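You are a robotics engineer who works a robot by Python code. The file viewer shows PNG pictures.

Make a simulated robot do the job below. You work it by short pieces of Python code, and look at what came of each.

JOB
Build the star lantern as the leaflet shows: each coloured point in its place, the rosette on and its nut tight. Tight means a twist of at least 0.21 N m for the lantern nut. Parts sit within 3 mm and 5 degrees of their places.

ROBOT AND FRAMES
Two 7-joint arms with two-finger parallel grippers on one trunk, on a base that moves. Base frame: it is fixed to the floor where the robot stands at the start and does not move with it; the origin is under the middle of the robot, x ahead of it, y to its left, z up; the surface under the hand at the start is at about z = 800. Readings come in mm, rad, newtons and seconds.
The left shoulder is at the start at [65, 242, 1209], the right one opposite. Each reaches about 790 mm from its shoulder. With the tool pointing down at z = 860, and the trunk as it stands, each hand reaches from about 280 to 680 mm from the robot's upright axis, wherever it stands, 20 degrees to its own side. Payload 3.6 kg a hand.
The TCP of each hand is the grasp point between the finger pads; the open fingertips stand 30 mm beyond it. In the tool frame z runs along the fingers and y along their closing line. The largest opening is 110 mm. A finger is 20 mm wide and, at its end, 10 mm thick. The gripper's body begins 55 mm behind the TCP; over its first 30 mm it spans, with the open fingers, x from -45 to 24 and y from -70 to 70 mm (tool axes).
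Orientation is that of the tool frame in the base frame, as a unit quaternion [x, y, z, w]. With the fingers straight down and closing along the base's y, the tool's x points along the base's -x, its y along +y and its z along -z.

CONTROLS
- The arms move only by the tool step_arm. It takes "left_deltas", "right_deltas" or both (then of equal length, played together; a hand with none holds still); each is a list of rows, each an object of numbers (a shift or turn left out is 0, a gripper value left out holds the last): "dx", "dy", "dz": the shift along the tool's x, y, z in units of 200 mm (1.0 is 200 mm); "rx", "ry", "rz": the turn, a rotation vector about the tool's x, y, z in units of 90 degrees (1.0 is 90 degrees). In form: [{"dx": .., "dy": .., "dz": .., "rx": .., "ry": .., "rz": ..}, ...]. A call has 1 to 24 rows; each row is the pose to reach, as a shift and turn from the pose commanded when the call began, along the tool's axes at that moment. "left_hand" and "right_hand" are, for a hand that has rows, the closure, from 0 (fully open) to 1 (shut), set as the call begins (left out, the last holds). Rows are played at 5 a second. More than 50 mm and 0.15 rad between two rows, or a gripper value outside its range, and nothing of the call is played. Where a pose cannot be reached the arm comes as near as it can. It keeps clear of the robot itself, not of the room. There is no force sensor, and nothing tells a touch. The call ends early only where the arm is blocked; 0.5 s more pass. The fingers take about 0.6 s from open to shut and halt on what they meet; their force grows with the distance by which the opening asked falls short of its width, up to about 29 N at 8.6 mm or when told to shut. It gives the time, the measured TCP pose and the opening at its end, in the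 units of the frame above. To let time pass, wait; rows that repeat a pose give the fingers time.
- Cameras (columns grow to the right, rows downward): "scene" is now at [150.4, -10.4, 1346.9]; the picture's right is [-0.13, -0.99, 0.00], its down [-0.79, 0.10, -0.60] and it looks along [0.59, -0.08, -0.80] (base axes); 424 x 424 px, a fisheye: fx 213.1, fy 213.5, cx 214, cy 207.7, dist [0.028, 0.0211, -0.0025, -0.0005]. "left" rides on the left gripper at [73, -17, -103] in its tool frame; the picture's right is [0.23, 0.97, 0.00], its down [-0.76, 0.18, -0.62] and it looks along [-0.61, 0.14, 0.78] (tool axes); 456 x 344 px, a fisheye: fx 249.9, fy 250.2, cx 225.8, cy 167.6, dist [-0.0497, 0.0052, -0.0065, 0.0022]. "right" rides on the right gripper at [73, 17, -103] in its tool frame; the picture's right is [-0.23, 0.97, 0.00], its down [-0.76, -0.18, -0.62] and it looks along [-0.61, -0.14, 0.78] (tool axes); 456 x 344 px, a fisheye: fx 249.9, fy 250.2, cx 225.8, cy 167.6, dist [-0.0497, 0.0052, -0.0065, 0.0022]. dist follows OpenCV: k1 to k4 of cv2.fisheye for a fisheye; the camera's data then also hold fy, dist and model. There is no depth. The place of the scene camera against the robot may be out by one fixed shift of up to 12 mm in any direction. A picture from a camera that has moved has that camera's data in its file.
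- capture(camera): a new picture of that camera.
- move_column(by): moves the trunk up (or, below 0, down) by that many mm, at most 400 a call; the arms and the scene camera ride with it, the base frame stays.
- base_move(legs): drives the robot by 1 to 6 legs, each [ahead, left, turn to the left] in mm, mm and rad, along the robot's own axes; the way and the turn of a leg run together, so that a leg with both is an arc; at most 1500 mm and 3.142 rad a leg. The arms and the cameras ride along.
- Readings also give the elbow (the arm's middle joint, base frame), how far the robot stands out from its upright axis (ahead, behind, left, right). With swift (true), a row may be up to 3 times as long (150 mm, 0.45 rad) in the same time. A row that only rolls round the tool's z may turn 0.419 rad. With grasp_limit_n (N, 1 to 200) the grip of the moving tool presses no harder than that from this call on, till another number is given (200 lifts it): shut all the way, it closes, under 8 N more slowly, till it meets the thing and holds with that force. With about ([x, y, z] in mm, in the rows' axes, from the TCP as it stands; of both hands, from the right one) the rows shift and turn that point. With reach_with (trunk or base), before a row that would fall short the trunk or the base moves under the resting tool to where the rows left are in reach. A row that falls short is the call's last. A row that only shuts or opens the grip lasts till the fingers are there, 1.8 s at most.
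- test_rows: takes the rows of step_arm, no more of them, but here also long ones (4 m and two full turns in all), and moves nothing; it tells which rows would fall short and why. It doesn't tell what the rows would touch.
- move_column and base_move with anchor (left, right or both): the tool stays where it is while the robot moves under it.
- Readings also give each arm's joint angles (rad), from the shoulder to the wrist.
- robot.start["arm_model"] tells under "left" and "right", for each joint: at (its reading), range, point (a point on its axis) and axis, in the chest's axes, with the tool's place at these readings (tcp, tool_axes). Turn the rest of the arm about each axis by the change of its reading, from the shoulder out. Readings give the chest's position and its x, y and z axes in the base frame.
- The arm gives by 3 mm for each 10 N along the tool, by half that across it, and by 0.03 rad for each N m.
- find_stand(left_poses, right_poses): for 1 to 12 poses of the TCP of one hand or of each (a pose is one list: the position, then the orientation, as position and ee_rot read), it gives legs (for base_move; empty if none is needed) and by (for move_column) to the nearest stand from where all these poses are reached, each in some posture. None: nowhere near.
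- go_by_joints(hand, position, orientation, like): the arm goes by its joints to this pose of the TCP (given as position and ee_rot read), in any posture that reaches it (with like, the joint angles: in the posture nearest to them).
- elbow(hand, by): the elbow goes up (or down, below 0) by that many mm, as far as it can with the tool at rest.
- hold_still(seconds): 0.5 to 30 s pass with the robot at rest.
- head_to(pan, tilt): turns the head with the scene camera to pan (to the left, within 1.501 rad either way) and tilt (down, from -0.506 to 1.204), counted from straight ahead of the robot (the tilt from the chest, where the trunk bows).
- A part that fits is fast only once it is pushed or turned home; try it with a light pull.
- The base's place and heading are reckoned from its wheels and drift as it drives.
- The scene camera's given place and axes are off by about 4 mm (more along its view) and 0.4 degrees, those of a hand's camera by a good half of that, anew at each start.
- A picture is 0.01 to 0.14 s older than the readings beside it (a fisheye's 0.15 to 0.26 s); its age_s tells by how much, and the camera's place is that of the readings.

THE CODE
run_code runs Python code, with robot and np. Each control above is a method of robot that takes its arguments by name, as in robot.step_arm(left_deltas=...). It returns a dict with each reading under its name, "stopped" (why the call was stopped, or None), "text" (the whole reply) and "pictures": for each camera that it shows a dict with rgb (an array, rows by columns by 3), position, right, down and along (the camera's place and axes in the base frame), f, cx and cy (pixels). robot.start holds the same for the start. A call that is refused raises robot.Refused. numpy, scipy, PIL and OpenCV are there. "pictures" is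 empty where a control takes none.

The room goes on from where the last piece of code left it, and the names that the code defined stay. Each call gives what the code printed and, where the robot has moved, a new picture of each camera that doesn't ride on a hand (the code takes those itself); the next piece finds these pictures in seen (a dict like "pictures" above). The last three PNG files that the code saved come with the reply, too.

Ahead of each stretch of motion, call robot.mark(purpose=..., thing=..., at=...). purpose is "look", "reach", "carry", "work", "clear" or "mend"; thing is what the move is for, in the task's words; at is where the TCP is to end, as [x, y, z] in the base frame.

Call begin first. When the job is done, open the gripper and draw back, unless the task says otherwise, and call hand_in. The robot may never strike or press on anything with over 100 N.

Request:
begin()

```text
The code runs in /workdir/runs/start0.
t: 0.0
left_position: [350.2, 217.4, 1015.3]
left_ee_rot: [-0.001, 1.0, 0.0, 0.0]
left_gripper_width: 110.0
left_joint angles: [1.408, 0.988, -1.258, 2.351, 2.25, -2.147, 2.079]
left_elbow: [254.4, 485.6, 1162.6]
right_position: [458.0, -128.1, 1049.0]
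right_ee_rot: [0.0, 1.0, 0.0, -0.001]
right_gripper_width: 109.9
right_joint angles: [2.03, 0.557, -1.892, 1.845, -1.822, 1.632, -2.414]
right_elbow: [328.4, -380.0, 1292.8]
trunk travel left (down, up): [-325.0, 438.0]
robot x, y, heading: [-0.6, 3.5, 0.0]
stands out: [516.0, 273.0, 555.0, 451.0]
chest position: [44.5, 0.0, 1211.3]
chest axes: [[0.992, 0.0, -0.1264], [0.0, 1.0, -0.0001], [0.1264, 0.0001, 0.992]]
head pan, tilt: [-0.129, 0.929]
at 0 s; pictures: scene
```

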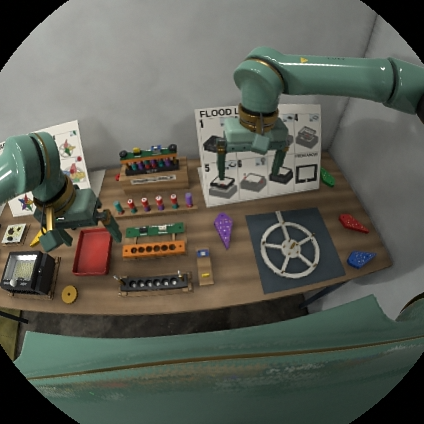

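```python
from PIL import Image
import cv2, json
print(robot.start.keys())
print(robot.start['text'])
print(json.dumps(robot.start['arm_model'],default=str)[:4000])
def save(p,name,s=3,box=None):
    im=Image.fromarray(p['rgb'] if isinstance(p,dict) else p)
    if box: im=im.crop(box)
    im=im.resize((int(im.width*s),int(im.height*s)),Image.LANCZOS); im.save(name)
P0=robot.start['pictures']['scene']
print({k:v for k,v in P0.items() if k!='rgb'})
save(P0,'s.png',3)
L0=robot.capture(camera='left')['pictures']['left']
R0=robot.capture(camera='right')['pictures']['right']
save(L0,'l.png',3);save(R0,'r.png',3)
print({k:v for k,v in L0.items() if k!='rgb'})
```

```text
dict_keys(['stopped', 'text', 't', 'left_position', 'left_ee_rot', 'left_gripper_width', 'left_joint angles', 'left_elbow', 'right_position', 'right_ee_rot', 'right_gripper_width', 'right_joint angles', 'right_elbow', 'trunk travel left (down, up)', 'robot x, y, heading', 'stands out', 'chest position', 'chest axes', 'head pan, tilt', 'pictures', 'arm_model'])
t: 0.0
left_position: [350.2, 217.4, 1015.3]
left_ee_rot: [-0.001, 1.0, 0.0, 0.0]
left_gripper_width: 110.0
left_joint angles: [1.408, 0.988, -1.258, 2.351, 2.25, -2.147, 2.079]
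left_elbow: [254.4, 485.6, 1162.6]
right_position: [458.0, -128.1, 1049.0]
right_ee_rot: [0.0, 1.0, 0.0, -0.001]
right_gripper_width: 109.9
right_joint angles: [2.03, 0.557, -1.892, 1.845, -1.822, 1.632, -2.414]
right_elbow: [328.4, -380.0, 1292.8]
trunk travel left (down, up): [-325.0, 438.0]
robot x, y, heading: [-0.6, 3.5, 0.0]
stands out: [516.0, 273.0, 555.0, 451.0]
chest position: [44.5, 0.0, 1211.3]
chest axes: [[0.992, 0.0, -0.1264], [0.0, 1.0, -0.0001], [0.1264, 0.0001, 0.992]]
head pan, tilt: [-0.129, 0.929]
{"left": {"at": [1.40883, 0.98751, -1.25926, 2.35113, 2.25043, -2.14606, 2.07921], "range": [[-1.15192, 2.96706], [-0.40143, 2.56563], [-2.56563, 2.56563], [0.03491, 2.51327], [-2.86234, 2.86234], [-2.86234, 2.86234], [-3.00197, 3.00197]], "point": [[19.4, 173.6, 0.2], [19.4, 241.6, 0.2], [70.2, 319.8, -8.1], [213.3, 486.8, -22.3], [261.0, 404.8, -3.3], [302.0, 216.9, 33.2], [309.0, 216.8, -21.4]], "axis": [[0.0, -1.0, -0.0001], [0.1607, -0.0001, 0.987], [-0.5437, -0.8346, 0.0885], [0.0996, -0.1688, -0.9806], [-0.2097, 0.9598, -0.1866], [-0.8142, 0.4209, 0.3998], [-0.1269, 0.0007, 0.9919]], "slides": [false, false, false, false, false, false, false], "tcp": [326.1, 216.7, -155.3], "tool_axes": [[-0.9919, -0.0012, -0.1269], [-0.0011, 1.0, -0.0008], [0.1269, -0.0007, -0.9919]]}, "right": {"at": [2.02947, 0.55728, -1.89229, 1.84464, -1.82177, 1.63171, -2.41327], "range": [[-1.15192, 2.96706], [-0.40143, 2.56563], [-2.56563, 2.56563], [0.03491, 2.51327], [-2.86234, 2.86234], [-2.86234, 2.86234], [-3.00197, 3.00197]], "point": [[19.4, -173.7, 0.2], [19.4, -241.8, 0.2], [90.6, -291.3, 35.4], [273.9, -383.3, 115.8], [333.3, -307.2, 111.1], [404.2, -127.3, 79.7], [411.2, -127.3, 25.1]], "axis": [[0.0, -1.0, -0.0001], [0.4432, 0.0001, -0.8964], [0.7608, -0.5288, 0.3762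], [-0.2707, 0.2681, 0.9246], [0.3621, 0.9183, -0.1603], [-0.5088, 0.646, -0.569], [0.1261, -0.0002, -0.992]], "slides": [false, false, false, false, false, false, false], "tcp": [428.2, -127.4, -108.8], "tool_axes": [[-0.992, -0.0002, -0.1261], [-0.0002, 1.0, -0.0002], [0.1261, -0.0002, -0.992]]}}
{'position': array([ 150.4,  -10.4, 1346.9]), 'right': array([-1.286e-01, -9.917e-01,  1.000e-04]), 'down': array([-0.7939,  0.1029, -0.5993]), 'along': array([ 0.5943, -0.0772, -0.8005]), 'f': 213.1, 'cx': 214.0, 'cy': 207.7, 'fy': 213.5, 'dist': array([ 0.028 ,  0.0211, -0.0025, -0.0005]), 'model': 'fisheye', 'age_s': 0.202}
{'position': array([ 278.2,  200.4, 1119.6]), 'right': array([-2.286e-01,  9.736e-01, -7.000e-04]), 'down': array([0.7608, 0.1791, 0.6237]), 'along': array([ 0.6073,  0.142 , -0.7816]), 'f': 249.9, 'cx': 225.8, 'cy': 167.6, 'fy': 250.2, 'dist': array([-0.0497,  0.0052, -0.0065,  0.0022]), 'model': 'fisheye', 'age_s': 0.245}
at 0 s; pictures: s.png, l.png, r.png
```

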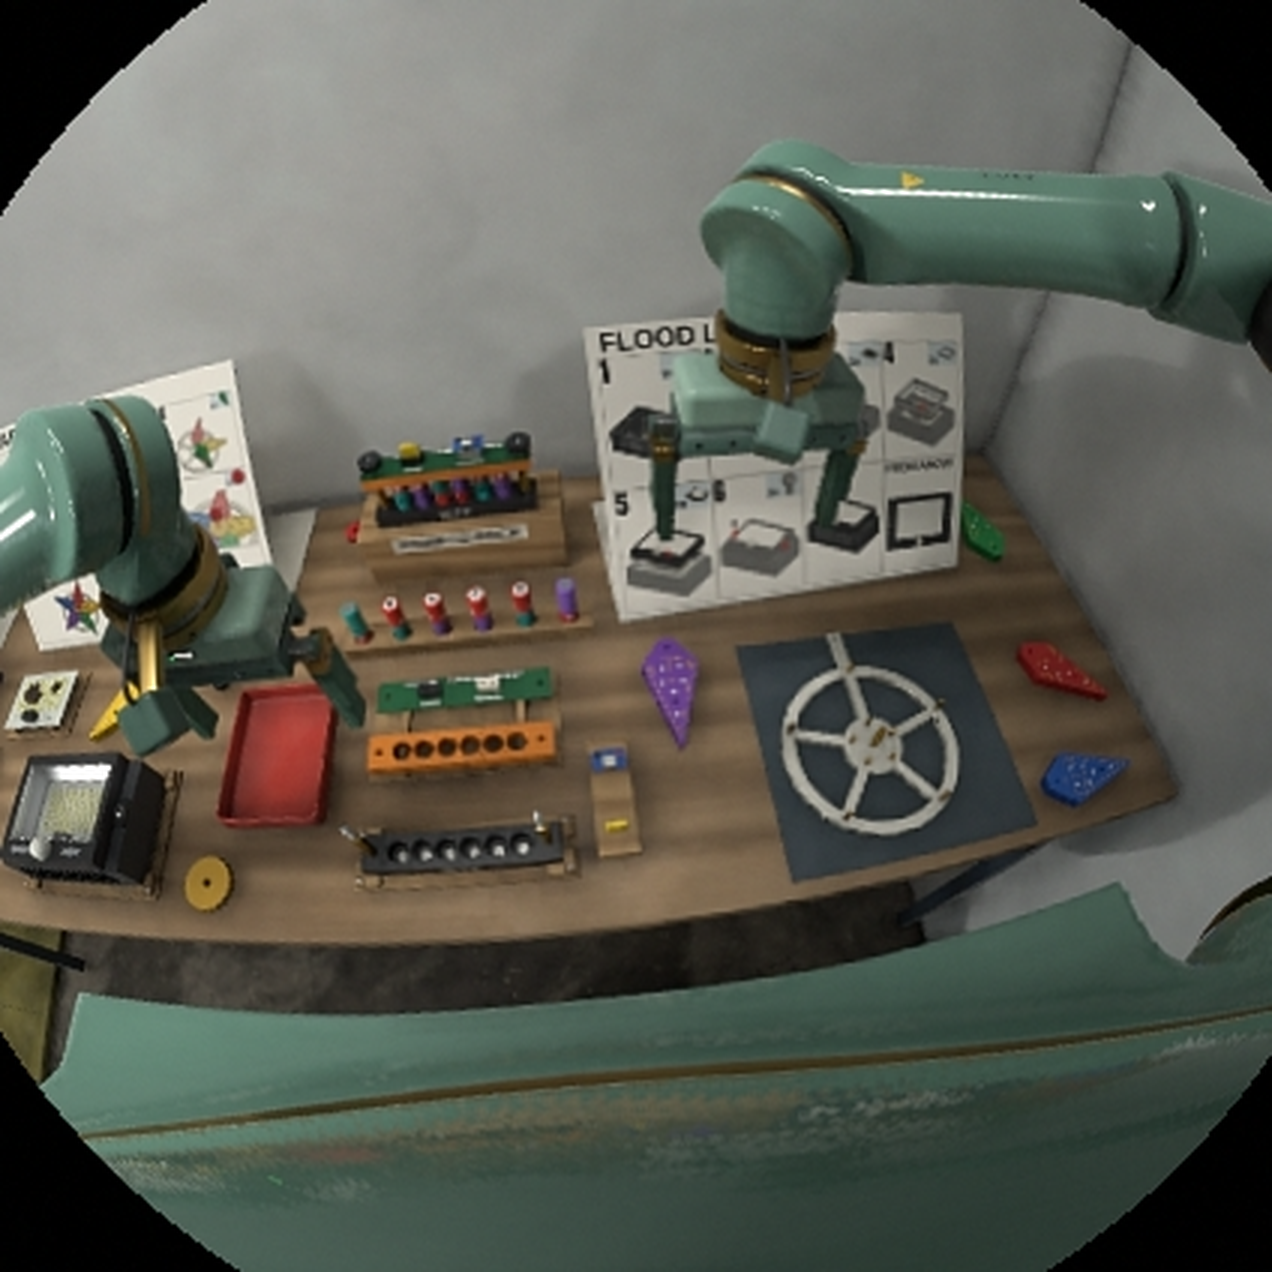

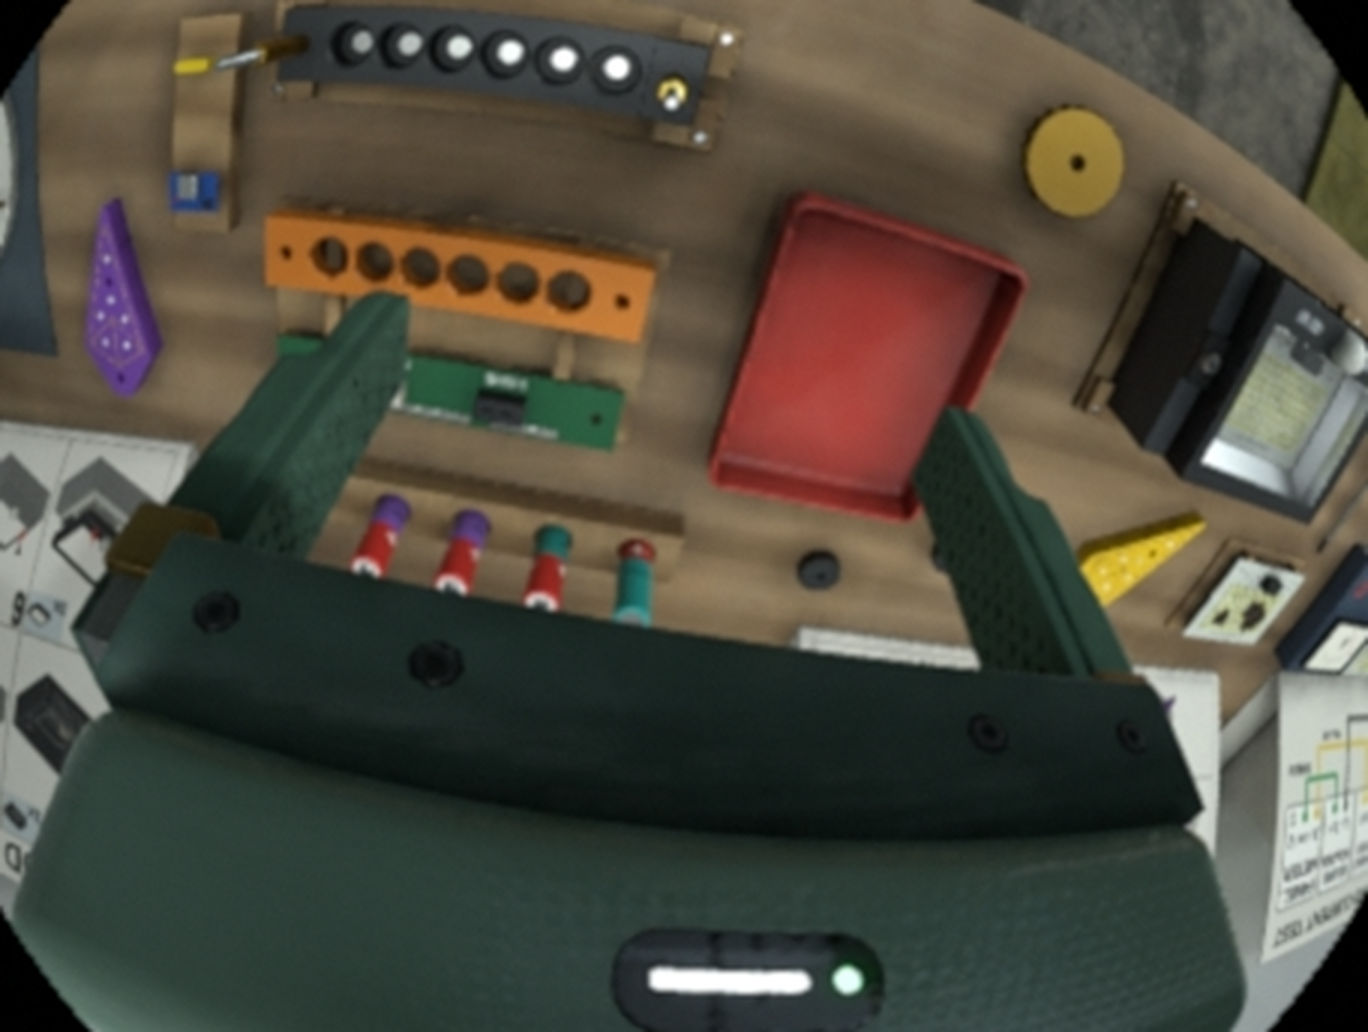

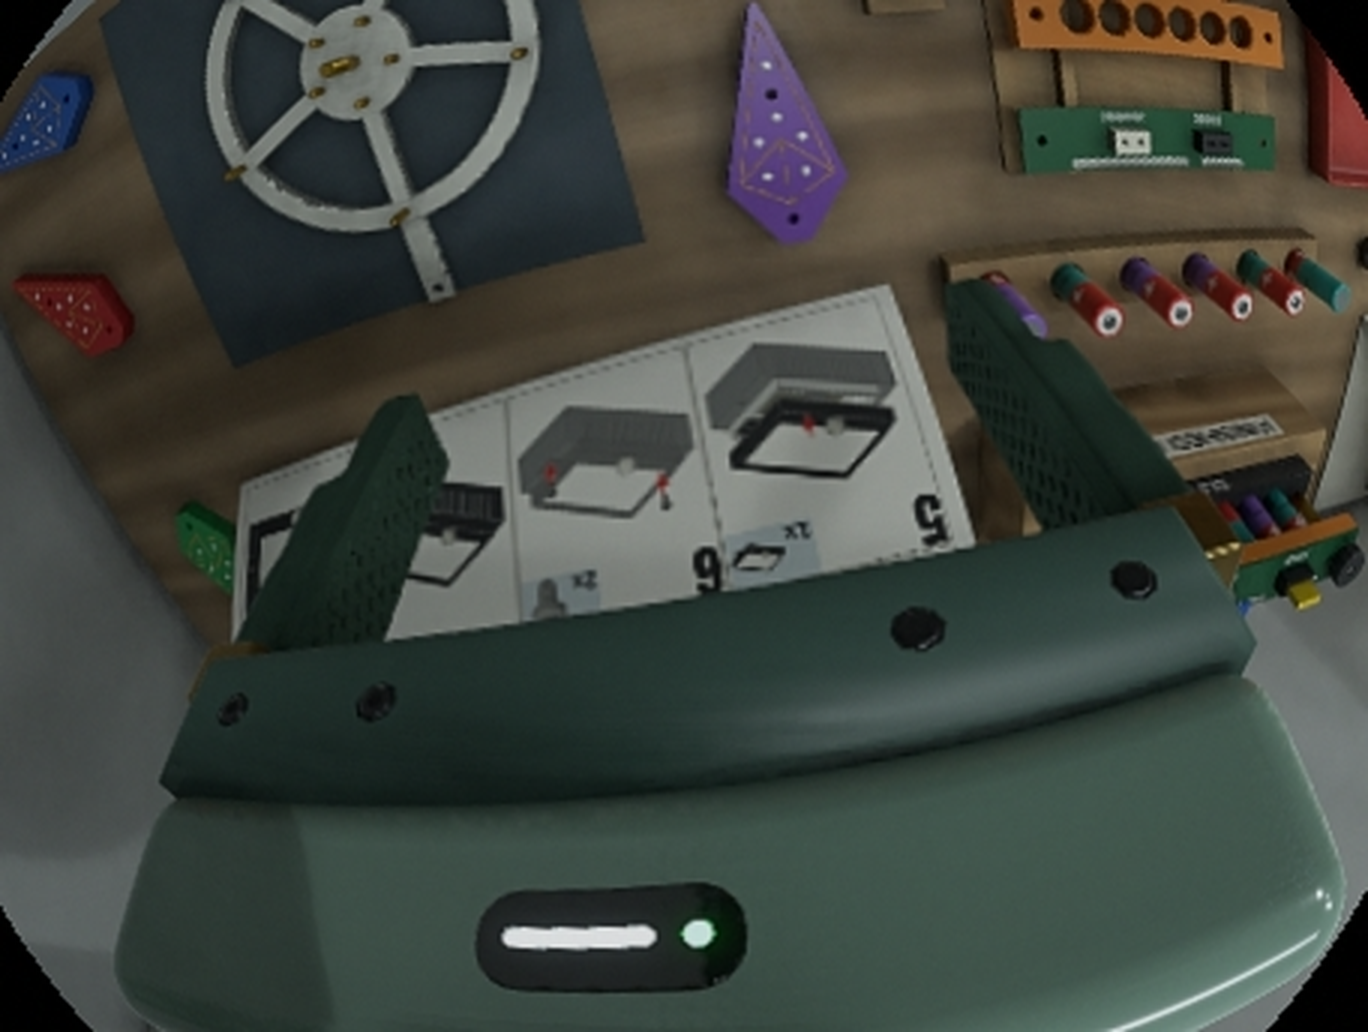

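```python
from scipy.spatial.transform import Rotation as Rot, Slerp
def camR(p): 
    return np.stack([p['right'],p['down'],p['along']],1).astype(float)
def proj(p,X):
    X=np.asarray(X,float); c=(X-np.asarray(p['position']))@camR(p)
    r=np.hypot(c[...,0],c[...,1]); th=np.arctan2(r,c[...,2]); k=p['dist']
    td=th*(1+k[0]*th**2+k[1]*th**4+k[2]*th**6+k[3]*th**8)
    s=td/np.maximum(r,1e-9)
    return np.stack([p['f']*c[...,0]*s+p['cx'],p['fy']*c[...,1]*s+p['cy']],-1)
def ray(p,uv):
    uv=np.asarray(uv,float); x=(uv[...,0]-p['cx'])/p['f']; y=(uv[...,1]-p['cy'])/p['fy']
    td=np.hypot(x,y); th=td.copy(); k=p['dist']
    for i in range(20):
        f=th*(1+k[0]*th**2+k[1]*th**4+k[2]*th**6+k[3]*th**8)-td
        th=th-f/(1+3*k[0]*th**2+5*k[1]*th**4+7*k[2]*th**6+9*k[3]*th**8)
    s=np.sin(th)/np.maximum(td,1e-9)
    return np.stack([x*s,y*s,np.cos(th)],-1)@camR(p).T
def onz(p,uv,z):
    d=ray(p,uv); o=np.asarray(p['position'],float)
    return o+d*((z-o[2])/d[...,2])[...,None]
def tri(obs):
    A=np.zeros((3,3));b=np.zeros(3)
    for p,uv in obs:
        d=ray(p,uv);M=np.eye(3)-np.outer(d,d);A+=M;b+=M@p['position']
    X=np.linalg.solve(A,b)
    return X,[np.round(proj(p,X)-np.array(uv),2) for p,uv in obs]
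def ortho(p,x0,x1,y0,y1,z,s=2.0,grid=None,name=None,gain=1.0):
    # up = +x, left=+y
    H=int((x1-x0)*s);W=int((y1-y0)*s)
    xs=x1-(np.arange(H)+.5)/s; ys=y1-(np.arange(W)+.5)/s
    X=np.stack(np.broadcast_arrays(xs[:,None],ys[None,:],z),-1)
    uv=proj(p,X).astype(np.float32)
    im=cv2.remap(p['rgb'],uv[...,0],uv[...,1],cv2.INTER_CUBIC)
    im=np.clip(im.astype(float)*gain,0,255).astype(np.uint8)
    if grid:
        ov=im.copy()
        for x in np.arange(np.ceil(x0/grid)*grid,x1,grid):
            r=int((x1-x)*s); cv2.line(ov,(0,r),(W,r),(255,255,0),1); cv2.putText(im,'%d'%x,(2,r-2),0,0.45,(255,255,0),1);cv2.putText(ov,'%d'%x,(2,r-2),0,0.45,(255,255,0),1)
        for y in np.arange(np.ceil(y0/grid)*grid,y1,grid):
            c=int((y1-y)*s); cv2.line(ov,(c,0),(c,H),(255,255,0),1); cv2.putText(im,'%d'%y,(c+2,12),0,0.45,(255,255,0),1);cv2.putText(ov,'%d'%y,(c+2,12),0,0.45,(255,255,0),1)
        im=cv2.addWeighted(im,.7,ov,.3,0)
    if name: Image.fromarray(im).save(name)
    return im
def u3(x,y,s=3): return np.array([(x+.5)/s-.5,(y+.5)/s-.5])
ortho(P0,200,750,-650,650,800,1.2,50,'o.png')
print(tri([(P0,u3(681,747)),(L0,u3(113,198)),(R0,u3(752,2))]))
print(tri([(P0,u3(207,882)),(L0,u3(1077,162))]))
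print(tri([(P0,u3(738,646)),(L0,u3(57,355)),(R0,u3(645,240))]))
print(tri([(P0,u3(950,623)),(R0,u3(238,367))]))
save(P0,'s.png',7,(0,105,130,270))
```

```text
(array([391.48265267, -77.42776047, 814.66306007]), [array([0.28, 3.24]), array([-2.26,  2.79]), array([2.47, 2.8 ])])
(array([284.88993985, 349.59791646, 864.52870246]), [array([-1.62,  0.31]), array([-3.63, -0.51])])
(array([ 497.35707008, -152.22478203,  809.30224478]), [array([-0.31,  3.22]), array([-1.71,  1.76]), array([1.18, 4.03])])
(array([ 483.434471  , -379.79829623,  840.48545295]), [array([-0.77,  0.71]), array([-1.4 ,  1.49])])
at 0 s; pictures: o.png, s.png
```

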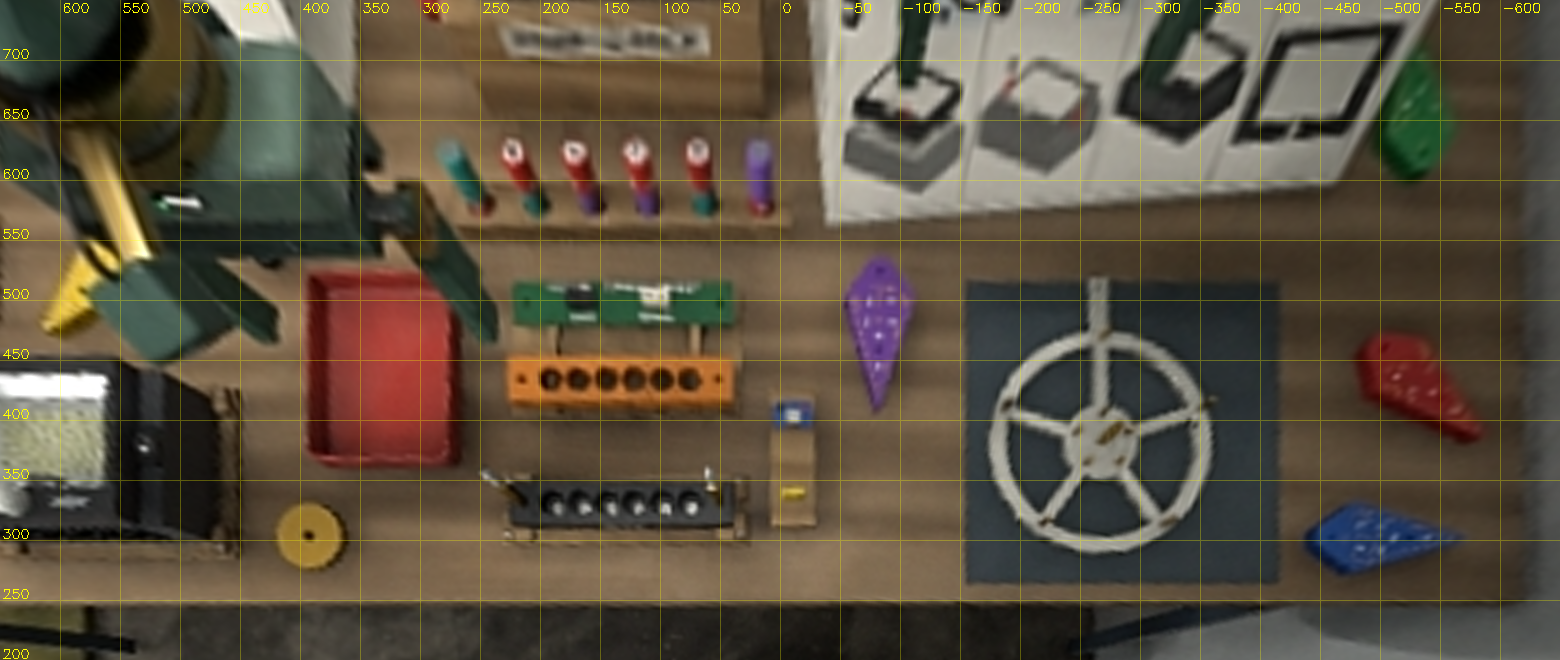

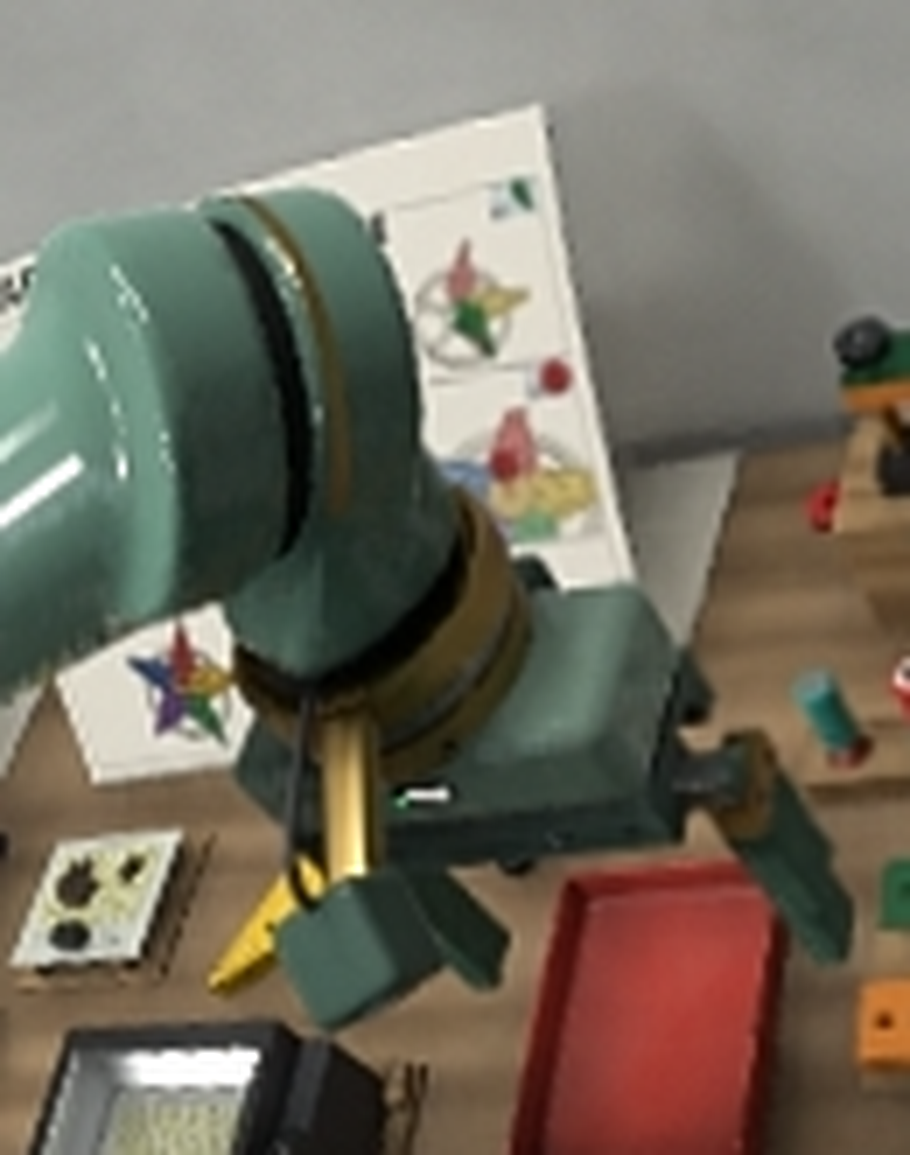

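```python
for n,p,uv in [('leaf bl',P0,u3(40,648)),('leaf br L',L0,u3(800,630)),('leaf bl L',L0,u3(1220,673)),('yellow tip',L0,u3(1203,518)),('ros',L0,u3(1077,162)),('red thing',P0,u3(352,532)),
  ('bench back right',P0,u3(980,452)),('bench front right',P0,u3(1178,795)),('bench back',P0,u3(320,503)),('knob',L0,u3(818,570))]:
    print(n,onz(p,uv,800).round(0),onz(p,uv,815).round(0))
for uv in [u3(1130,45),u3(1095,165),u3(1045,300),u3(985,450)]:
    d=ray(P0,uv);print(d[1]/d[0],d)
print('top right of leaflet',ray(P0,u3(232,361)))
print('flood top',ray(P0,u3(585,327)),ray(P0,u3(962,314)))
save(R0,'r.png',6,(0,0,230,130))
save(R0,'r2.png',10,(220,0,310,95))
save(L0,'l.png',10,(0,50,90,145))
```

```text
leaf bl [624. 783. 800.] [611. 761. 815.]
leaf br L [610. 359. 800.] [594. 351. 815.]
leaf bl L [607. 795. 800.] [591. 767. 815.]
yellow tip [455. 615. 800.] [447. 596. 815.]
ros [285. 393. 800.] [284. 384. 815.]
red thing [753. 292. 800.] [736. 284. 815.]
bench back right [ 818. -621.  800.] [ 800. -605.  815.]
bench front right [ 247. -619.  800.] [ 244. -602.  815.]
bench back [822. 354. 800.] [803. 344. 815.]
knob [557. 351. 800.] [544. 344. 815.]
-0.9256039164483201 [ 0.73264913 -0.6781429   0.05830224]
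-0.9293688802615503 [ 0.72854794 -0.67708979 -0.10400562]
-0.9239258434420787 [ 0.70102415 -0.64769433 -0.2984937 ]
-0.9272811167454968 [ 0.62977287 -0.58397649 -0.51223243]
top right of leaflet [ 0.80011861  0.47333243 -0.3683868 ]
flood top [ 0.8935785  -0.02843658 -0.44797595] [ 0.75164273 -0.55450581 -0.35719492]
at 0 s; pictures: r.png, r2.png, l.png
```

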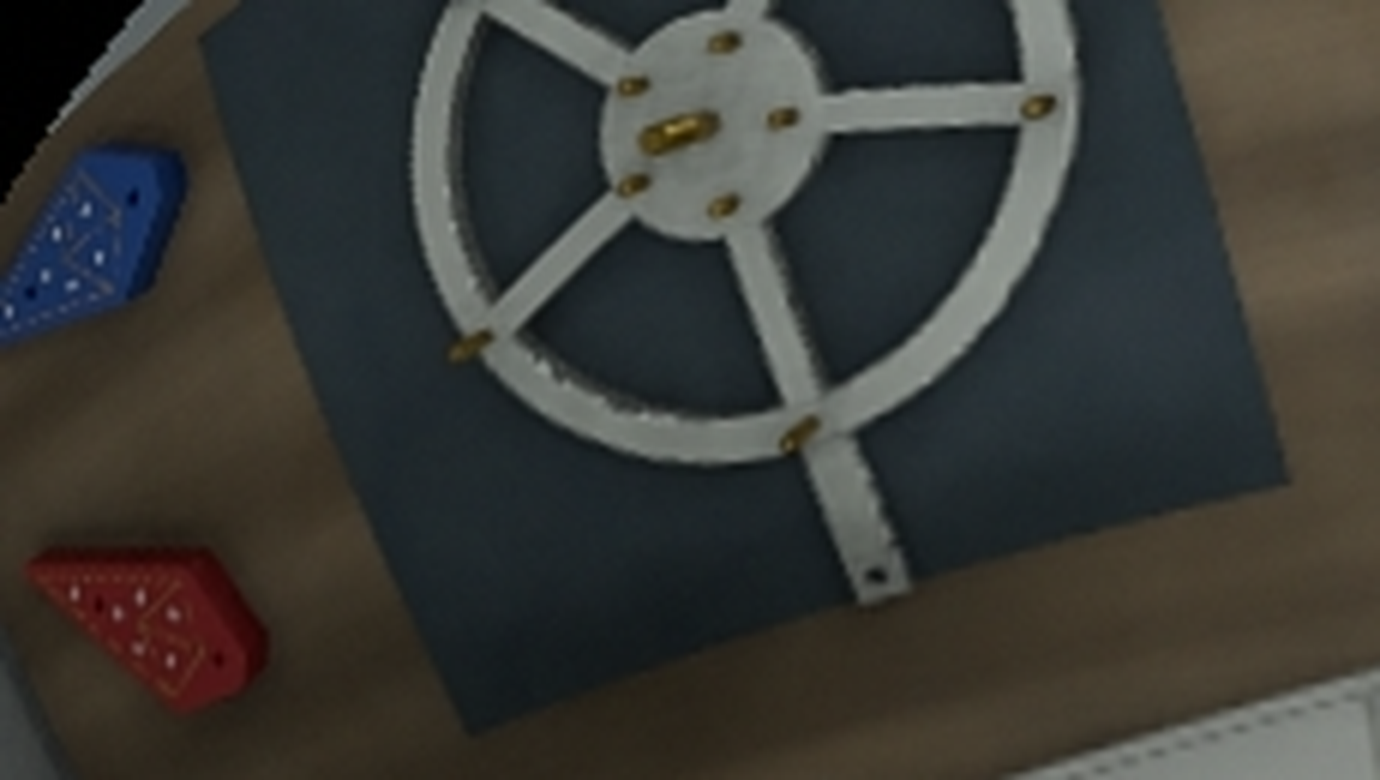

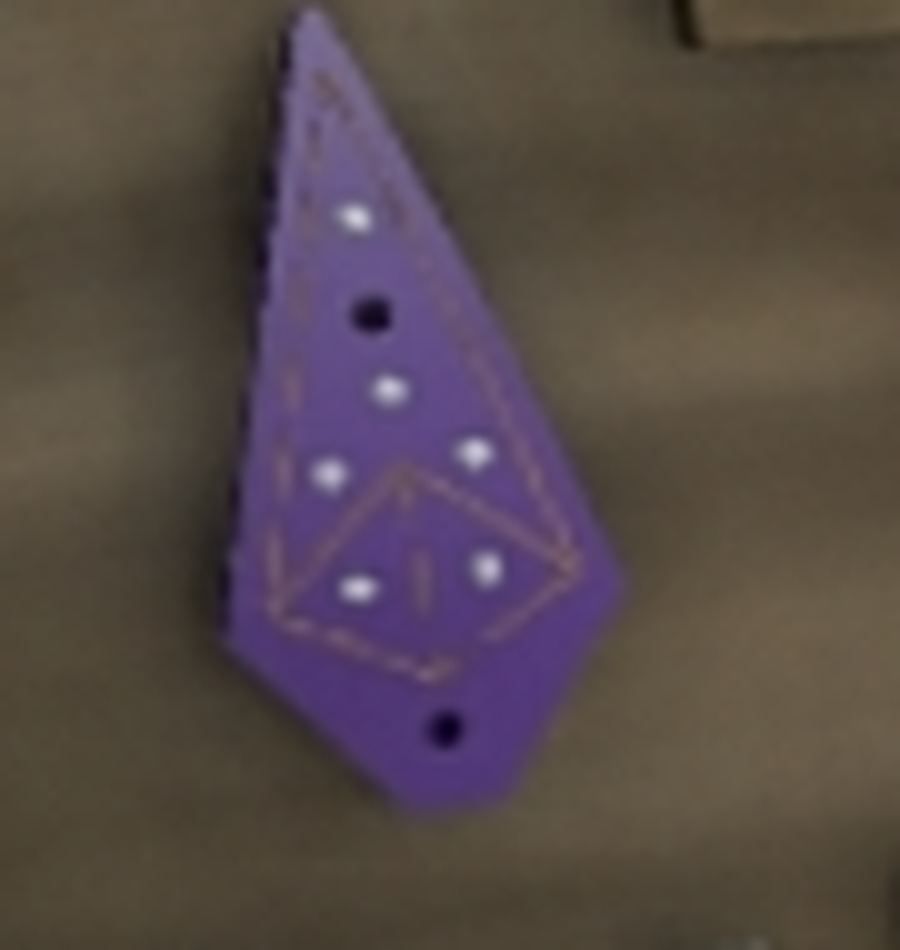

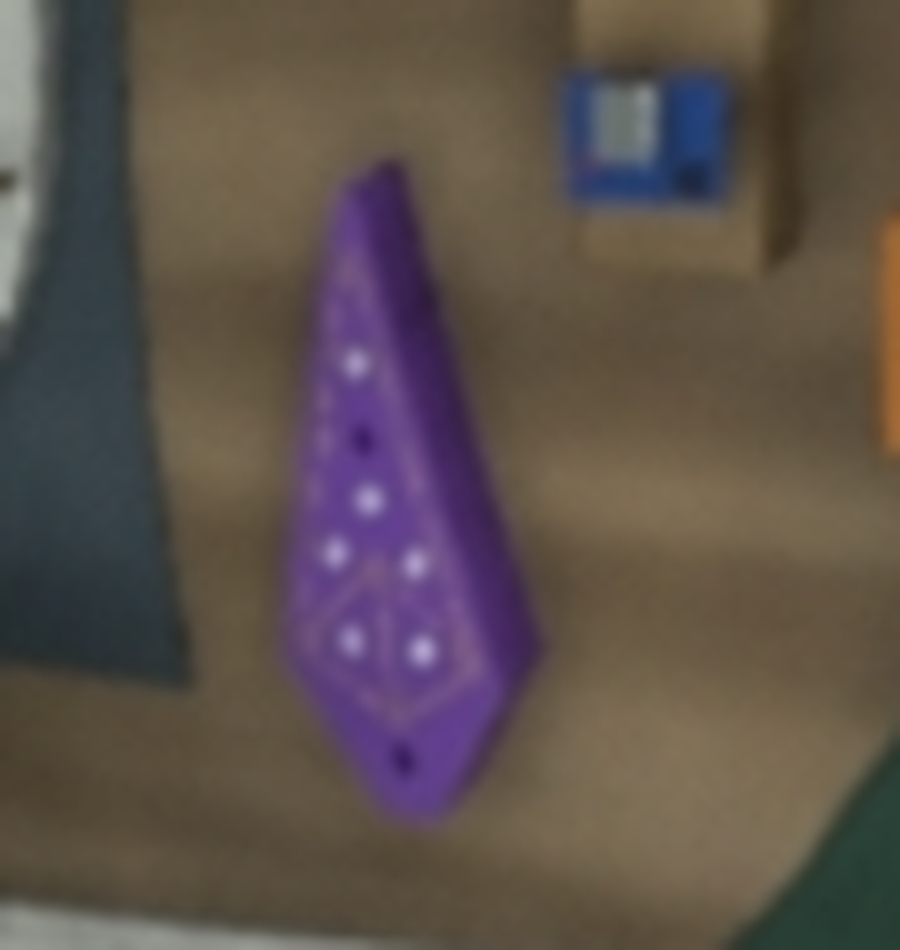

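```python
ST=dict(robot.start)
CMD={}
def upd(r):
    ST.update({k:v for k,v in r.items() if k not in('pictures','text')})
    if r.get('stopped'): print('STOPPED:',r['stopped'])
    return r
def meas(h): return np.array(ST[h+'_position'],float),Rot.from_quat(ST[h+'_ee_rot'])
for h in('left','right'): CMD[h]=meas(h)
DOWN=Rot.from_quat([0,1,0,0])
def ori(yaw=0,pitch=0,roll=0):
    # pitch>0: fingers lean toward the tool's -x (ahead at yaw 0); yaw about base z; degrees
    return Rot.from_euler('z',yaw,degrees=True)*Rot.from_euler('y',-pitch,degrees=True)*Rot.from_euler('x',roll,degrees=True)*DOWN
def torow(p0,R0_,p,R):
    d=R0_.inv().apply(p-p0)/200; r=(R0_.inv()*R).as_rotvec()/(np.pi/2)
    return dict(dx=float(d[0]),dy=float(d[1]),dz=float(d[2]),rx=float(r[0]),ry=float(r[1]),rz=float(r[2]))
def dense(start,wps,blend=30):
    # polyline with rounded corners, dense samples
    P=[np.array(start[0],float)]+[np.array(w[0],float) for w in wps]; Q=[start[1]]+[w[1] for w in wps]
    ps=[];qs=[]
    for i in range(len(P)-1):
        L=max(np.linalg.norm(P[i+1]-P[i]),(Q[i].inv()*Q[i+1]).magnitude()*300,1e-3); n=max(int(L),2)
        t=np.arange(n)/n; ps.append(P[i]+t[:,None]*(P[i+1]-P[i])); qs.append(Slerp([0,1],Rot.concatenate([Q[i],Q[i+1]]))(t).as_quat())
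    ps.append(P[-1][None]);qs.append(Q[-1].as_quat()[None])
    ps=np.concatenate(ps);qs=np.concatenate(qs)
    for i in range(1,len(qs)):
        if qs[i]@qs[i-1]<0: qs[i]=-qs[i]
    if blend and len(wps)>1:
        N=len(ps);p2=ps.copy();q2=qs.copy()
        for i in range(N):
            w=min(blend,i,N-1-i); p2[i]=ps[i-w:i+w+1].mean(0); q2[i]=qs[i-w:i+w+1].mean(0)
        ps,qs=p2,q2
    return ps,Rot.from_quat(qs)
def plan(start,wps,v=42,w=0.135,blend=30,n=None,ease=True):
    ps,Rs=dense(start,wps,blend)
    ds=np.maximum(np.linalg.norm(np.diff(ps,axis=0),axis=1)/v,(Rs[:-1].inv()*Rs[1:]).magnitude()/w)+1e-9
    s=np.r_[0,np.cumsum(ds)]; S=s[-1]
    if n is None: n=int(np.ceil(S+(1.0 if ease and S>1.5 else 0)-1e-6))
    n=max(n,1)
    wt=np.ones(n)
    if ease and n>=3: wt[0]=.55;wt[-1]=.45
    tt=np.cumsum(wt)/wt.sum()*S
    idx=np.interp(tt,s,np.arange(len(s)))
    sl=Slerp(np.arange(len(s)),Rs)
    return [(np.array([np.interp(i,np.arange(len(s)),ps[:,k]) for k in range(3)]),sl(min(i,len(s)-1))) for i in idx]
def play(paths,grip=None,test=False,**kw):
    n=max(len(p) for p in paths.values())
    paths={h:p+[p[-1]]*(n-len(p)) for h,p in paths.items()}
    k=int(np.ceil(n/24)); m=int(np.ceil(n/k)); r=None
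    if test:
        a={h+'_deltas':[torow(*CMD[h],*q) for q in (p if n<=24 else [p[int(round(i))] for i in np.linspace(0,n-1,24)])] for h,p in paths.items()}
        return robot.test_rows(**a)
    for c in range(k):
        a={h+'_deltas':[torow(*CMD[h],*q) for q in p[c*m:(c+1)*m]] for h,p in paths.items()}
        if grip and c==0:
            for h,g in grip.items(): a[h+'_hand']=float(g)
        r=upd(robot.step_arm(**a,**kw))
        for h,p in paths.items(): CMD[h]=p[c*m:(c+1)*m][-1]
        if r['stopped']:
            print(r['text'])
            for h in paths: CMD[h]=meas(h)
            break
    return r
def go(h,wps,grip=None,test=False,v=42,w=0.135,blend=30,n=None,ease=True,**kw):
    return play({h:plan(CMD[h],wps,v,w,blend,n,ease)},None if grip is None else {h:grip},test,**kw)
def show(h):
    p,R=meas(h); print(h,'pos',p,'err',(p-CMD[h][0]).round(1),'rot err deg',np.degrees((R*CMD[h][1].inv()).as_rotvec()).round(2),'w',ST[h+'_gripper_width'],'q',ST[h+'_joint angles'],'elb',ST[h+'_elbow'],'chest',ST['chest position'],'t',ST['t'])
def cap(c):
    r=robot.capture(camera=c); upd(r); p=dict(r['pictures'][c])
    if c!='scene': p['tcp']=meas(c); p['w']=ST[c+'_gripper_width']
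    return p
tgt=(np.array([440,490,1030.]),ori(12,47))
print(go('left',[tgt],test=True)['text'])
```

```text
every row is in reach
at 0 s; pictures: scene
```

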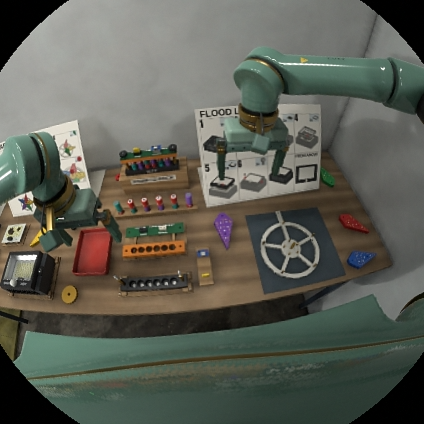

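```python
robot.mark(purpose='look',thing='leaflet',at=[440,490,1030])
go('left',[tgt]); show('left')
r=upd(robot.head_to(pan=0.6,tilt=0.75))
P1=cap('scene'); L1=cap('left')
save(P1,'s.png',3)
Image.fromarray(L1['rgb'][::-1,::-1]).resize((1368,1032),Image.LANCZOS).save('l.png')
def planeview(p,O,U,V,w,h,s=3,name=None):
    a=(np.arange(int(w*s))+.5)/s;b=(np.arange(int(h*s))+.5)/s
    X=np.array(O)+a[None,:,None]*np.array(U)+b[:,None,None]*np.array(V)
    uv=proj(p,X).astype(np.float32)
    im=cv2.remap(p['rgb'],uv[...,0],uv[...,1],cv2.INTER_LANCZOS4)
    if name: Image.fromarray(im).save(name)
    return im
planeview(L1,[790,820,1085],[0,-1,0],[-.54,0,-.84],490,360,3,'o.png')
```

```text
left pos [ 440.2  491.  1030.4] err [0.2 1.  0.4] rot err deg [-0.11  0.3  -0.01] w 110.0 q [1.033, 1.784, -1.173, 2.187, 1.026, -0.841, 1.283] elb [39.4, 552.1, 1244.8] chest [44.5, 0.1, 1211.2] t 2.1
at 4 s; pictures: scene, s.png, l.png, o.png
```

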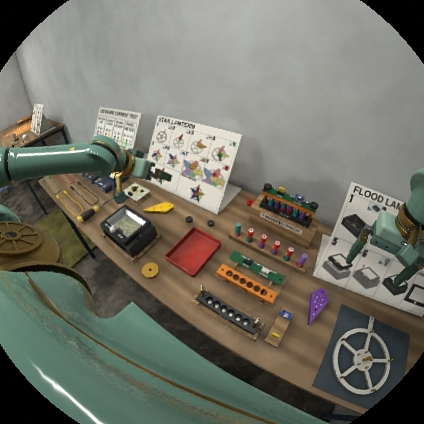

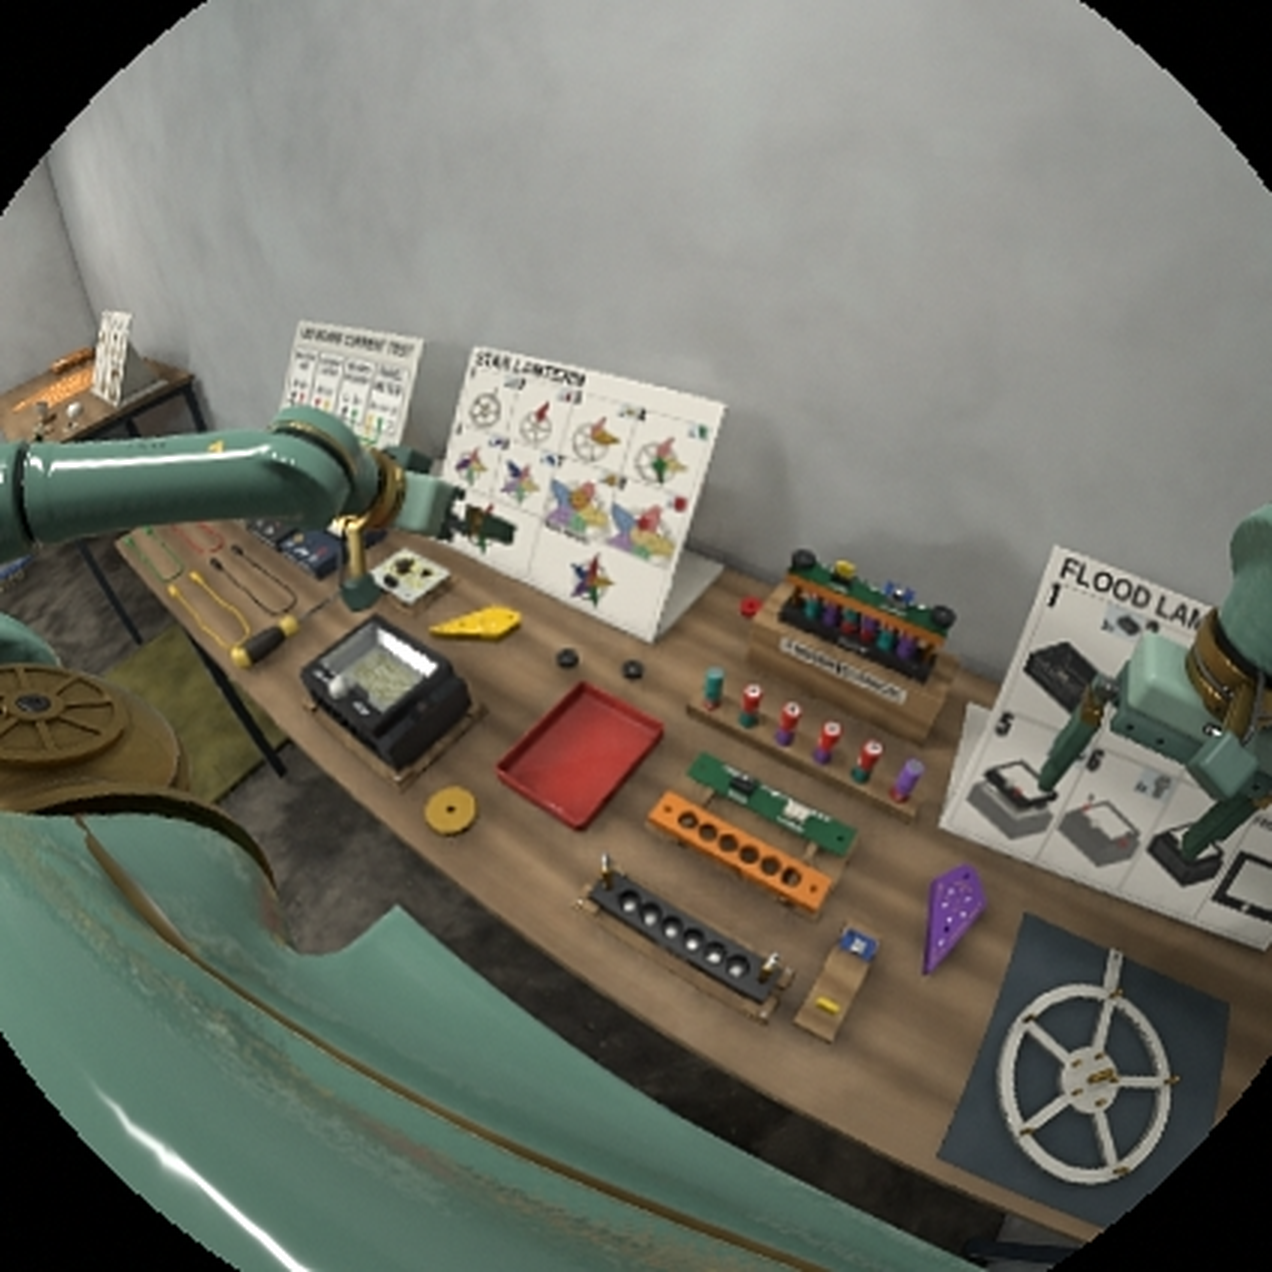

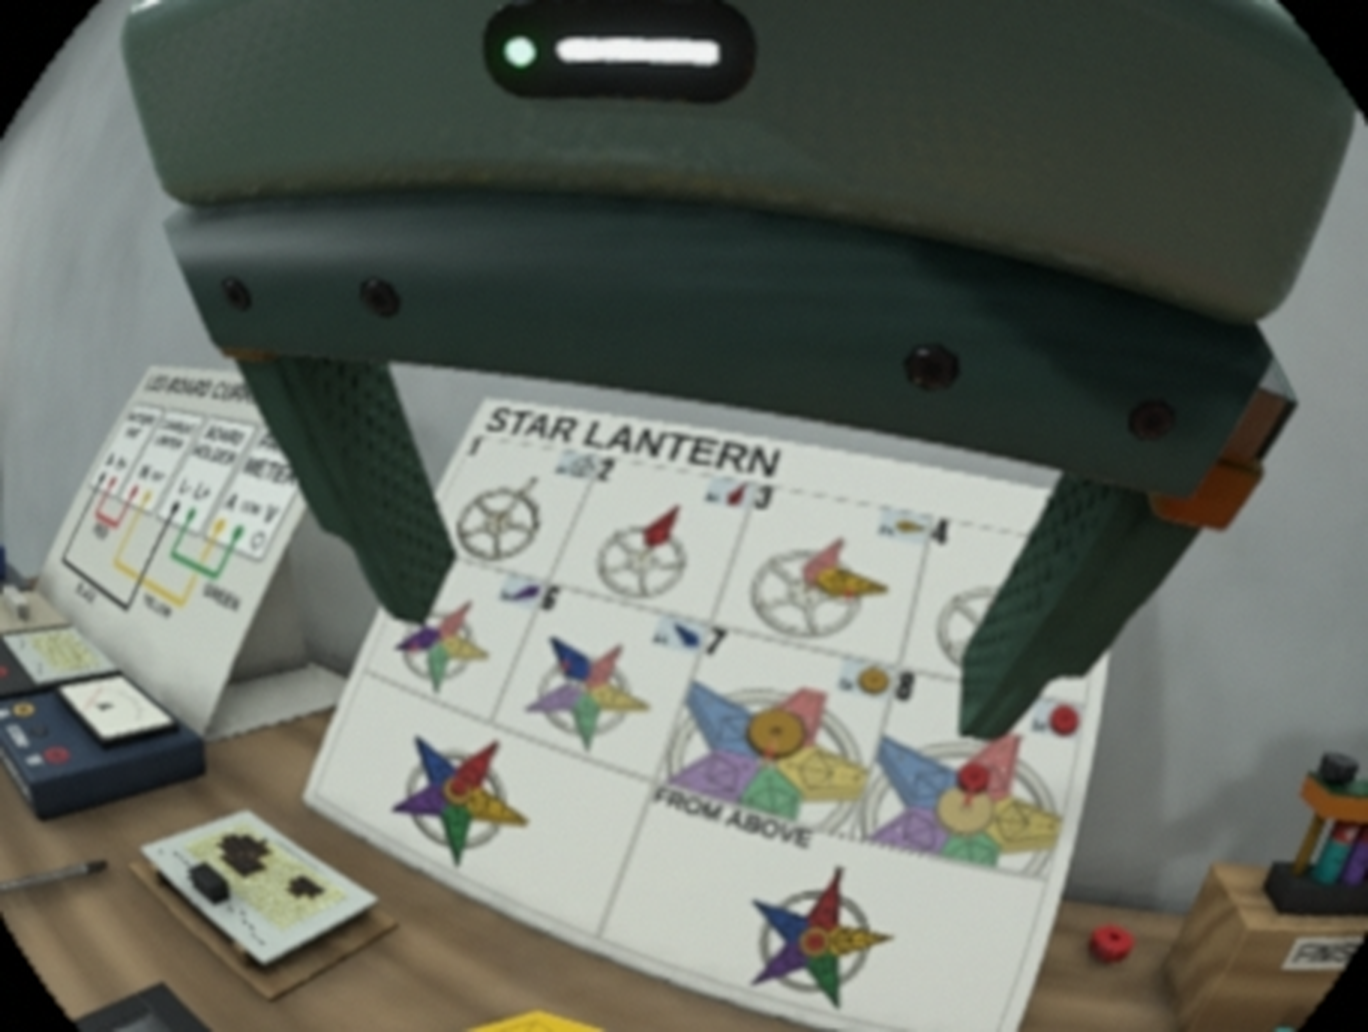

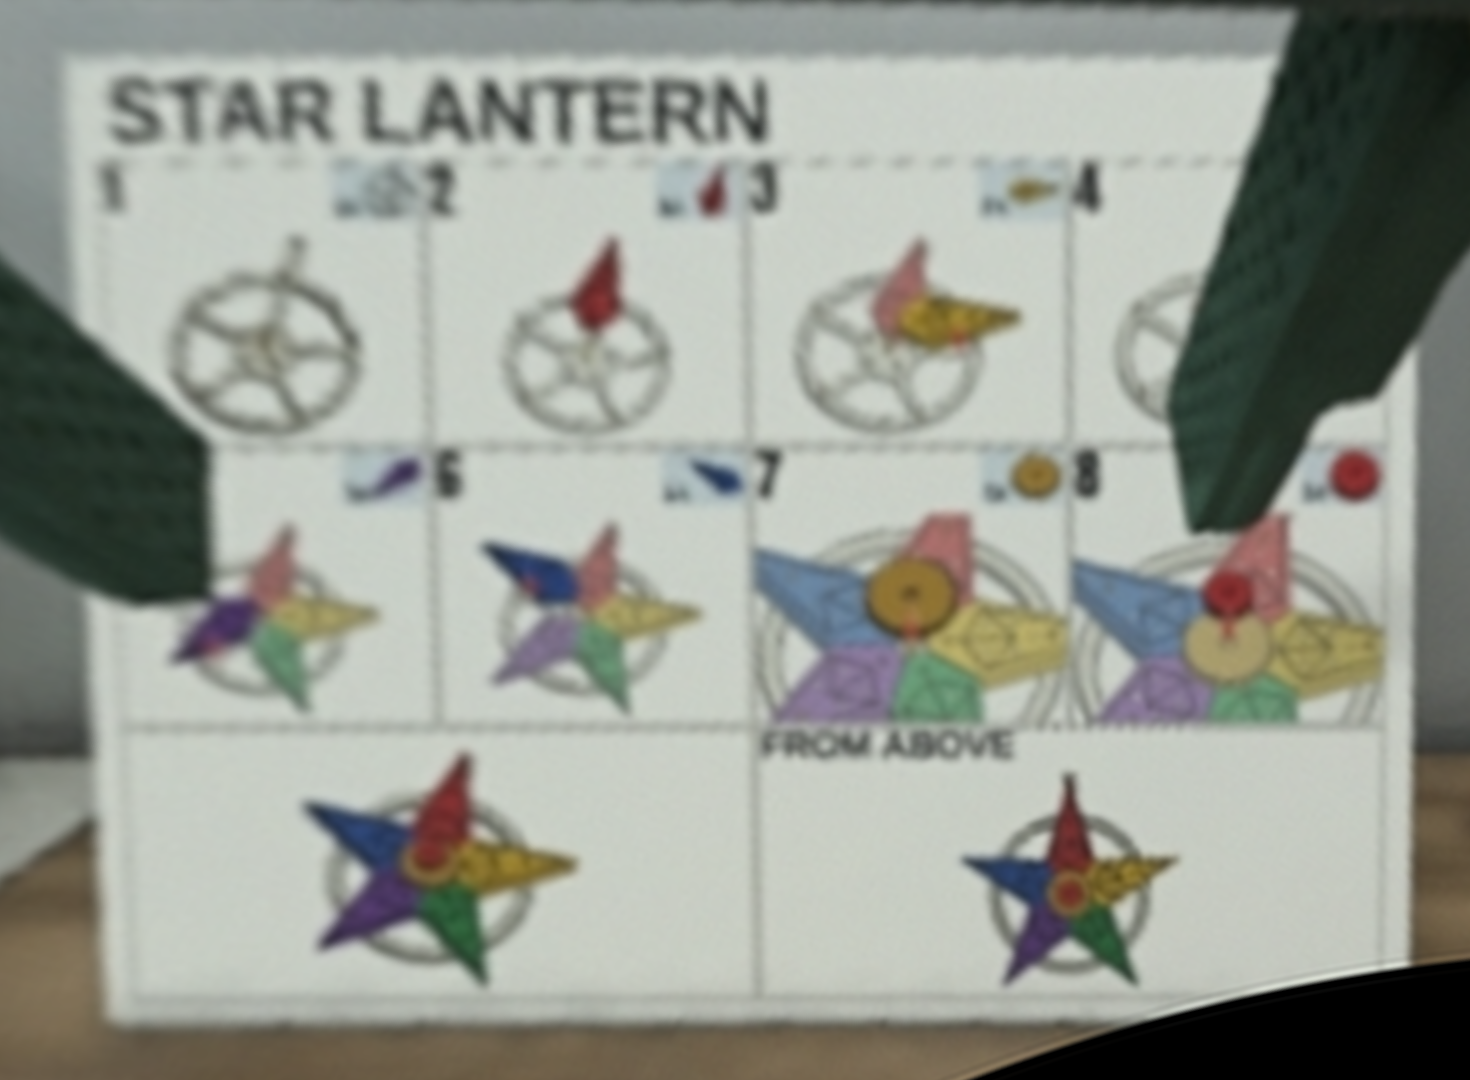

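```python
ortho(R0,340,560,-380,-30,815,4,20,'o.png',1.4)
ortho(R0,240,720,-640,-380,815,2.5,20,'o2.png',2)
save(P1,'s.png',10,(300,280,424,410))
print({k:v for k,v in R0.items() if k!='rgb'})
Rr=Rot.from_quat(robot.start['right_ee_rot']); print(Rr.inv().apply(R0['position']-robot.start['right_position']), Rr.inv().as_matrix()@camR(R0))
```

```text
{'position': array([ 384.9, -111. , 1151.8]), 'right': array([ 0.2263,  0.9741, -0.0013]), 'down': array([ 0.7628, -0.1765,  0.6222]), 'along': array([ 0.6057, -0.1417, -0.783 ]), 'f': 249.9, 'cx': 225.8, 'cy': 167.6, 'fy': 250.2, 'dist': array([-0.0497,  0.0052, -0.0065,  0.0022]), 'model': 'fisheye', 'age_s': 0.192}
[  73.30545359   17.1        -102.65359455] [[-2.26302147e-01 -7.61554076e-01 -6.07264787e-01]
 [ 9.74100000e-01 -1.76500000e-01 -1.41700000e-01]
 [ 8.47397853e-04 -6.23724354e-01  7.81787035e-01]]
at 4 s; pictures: o.png, o2.png, s.png
```

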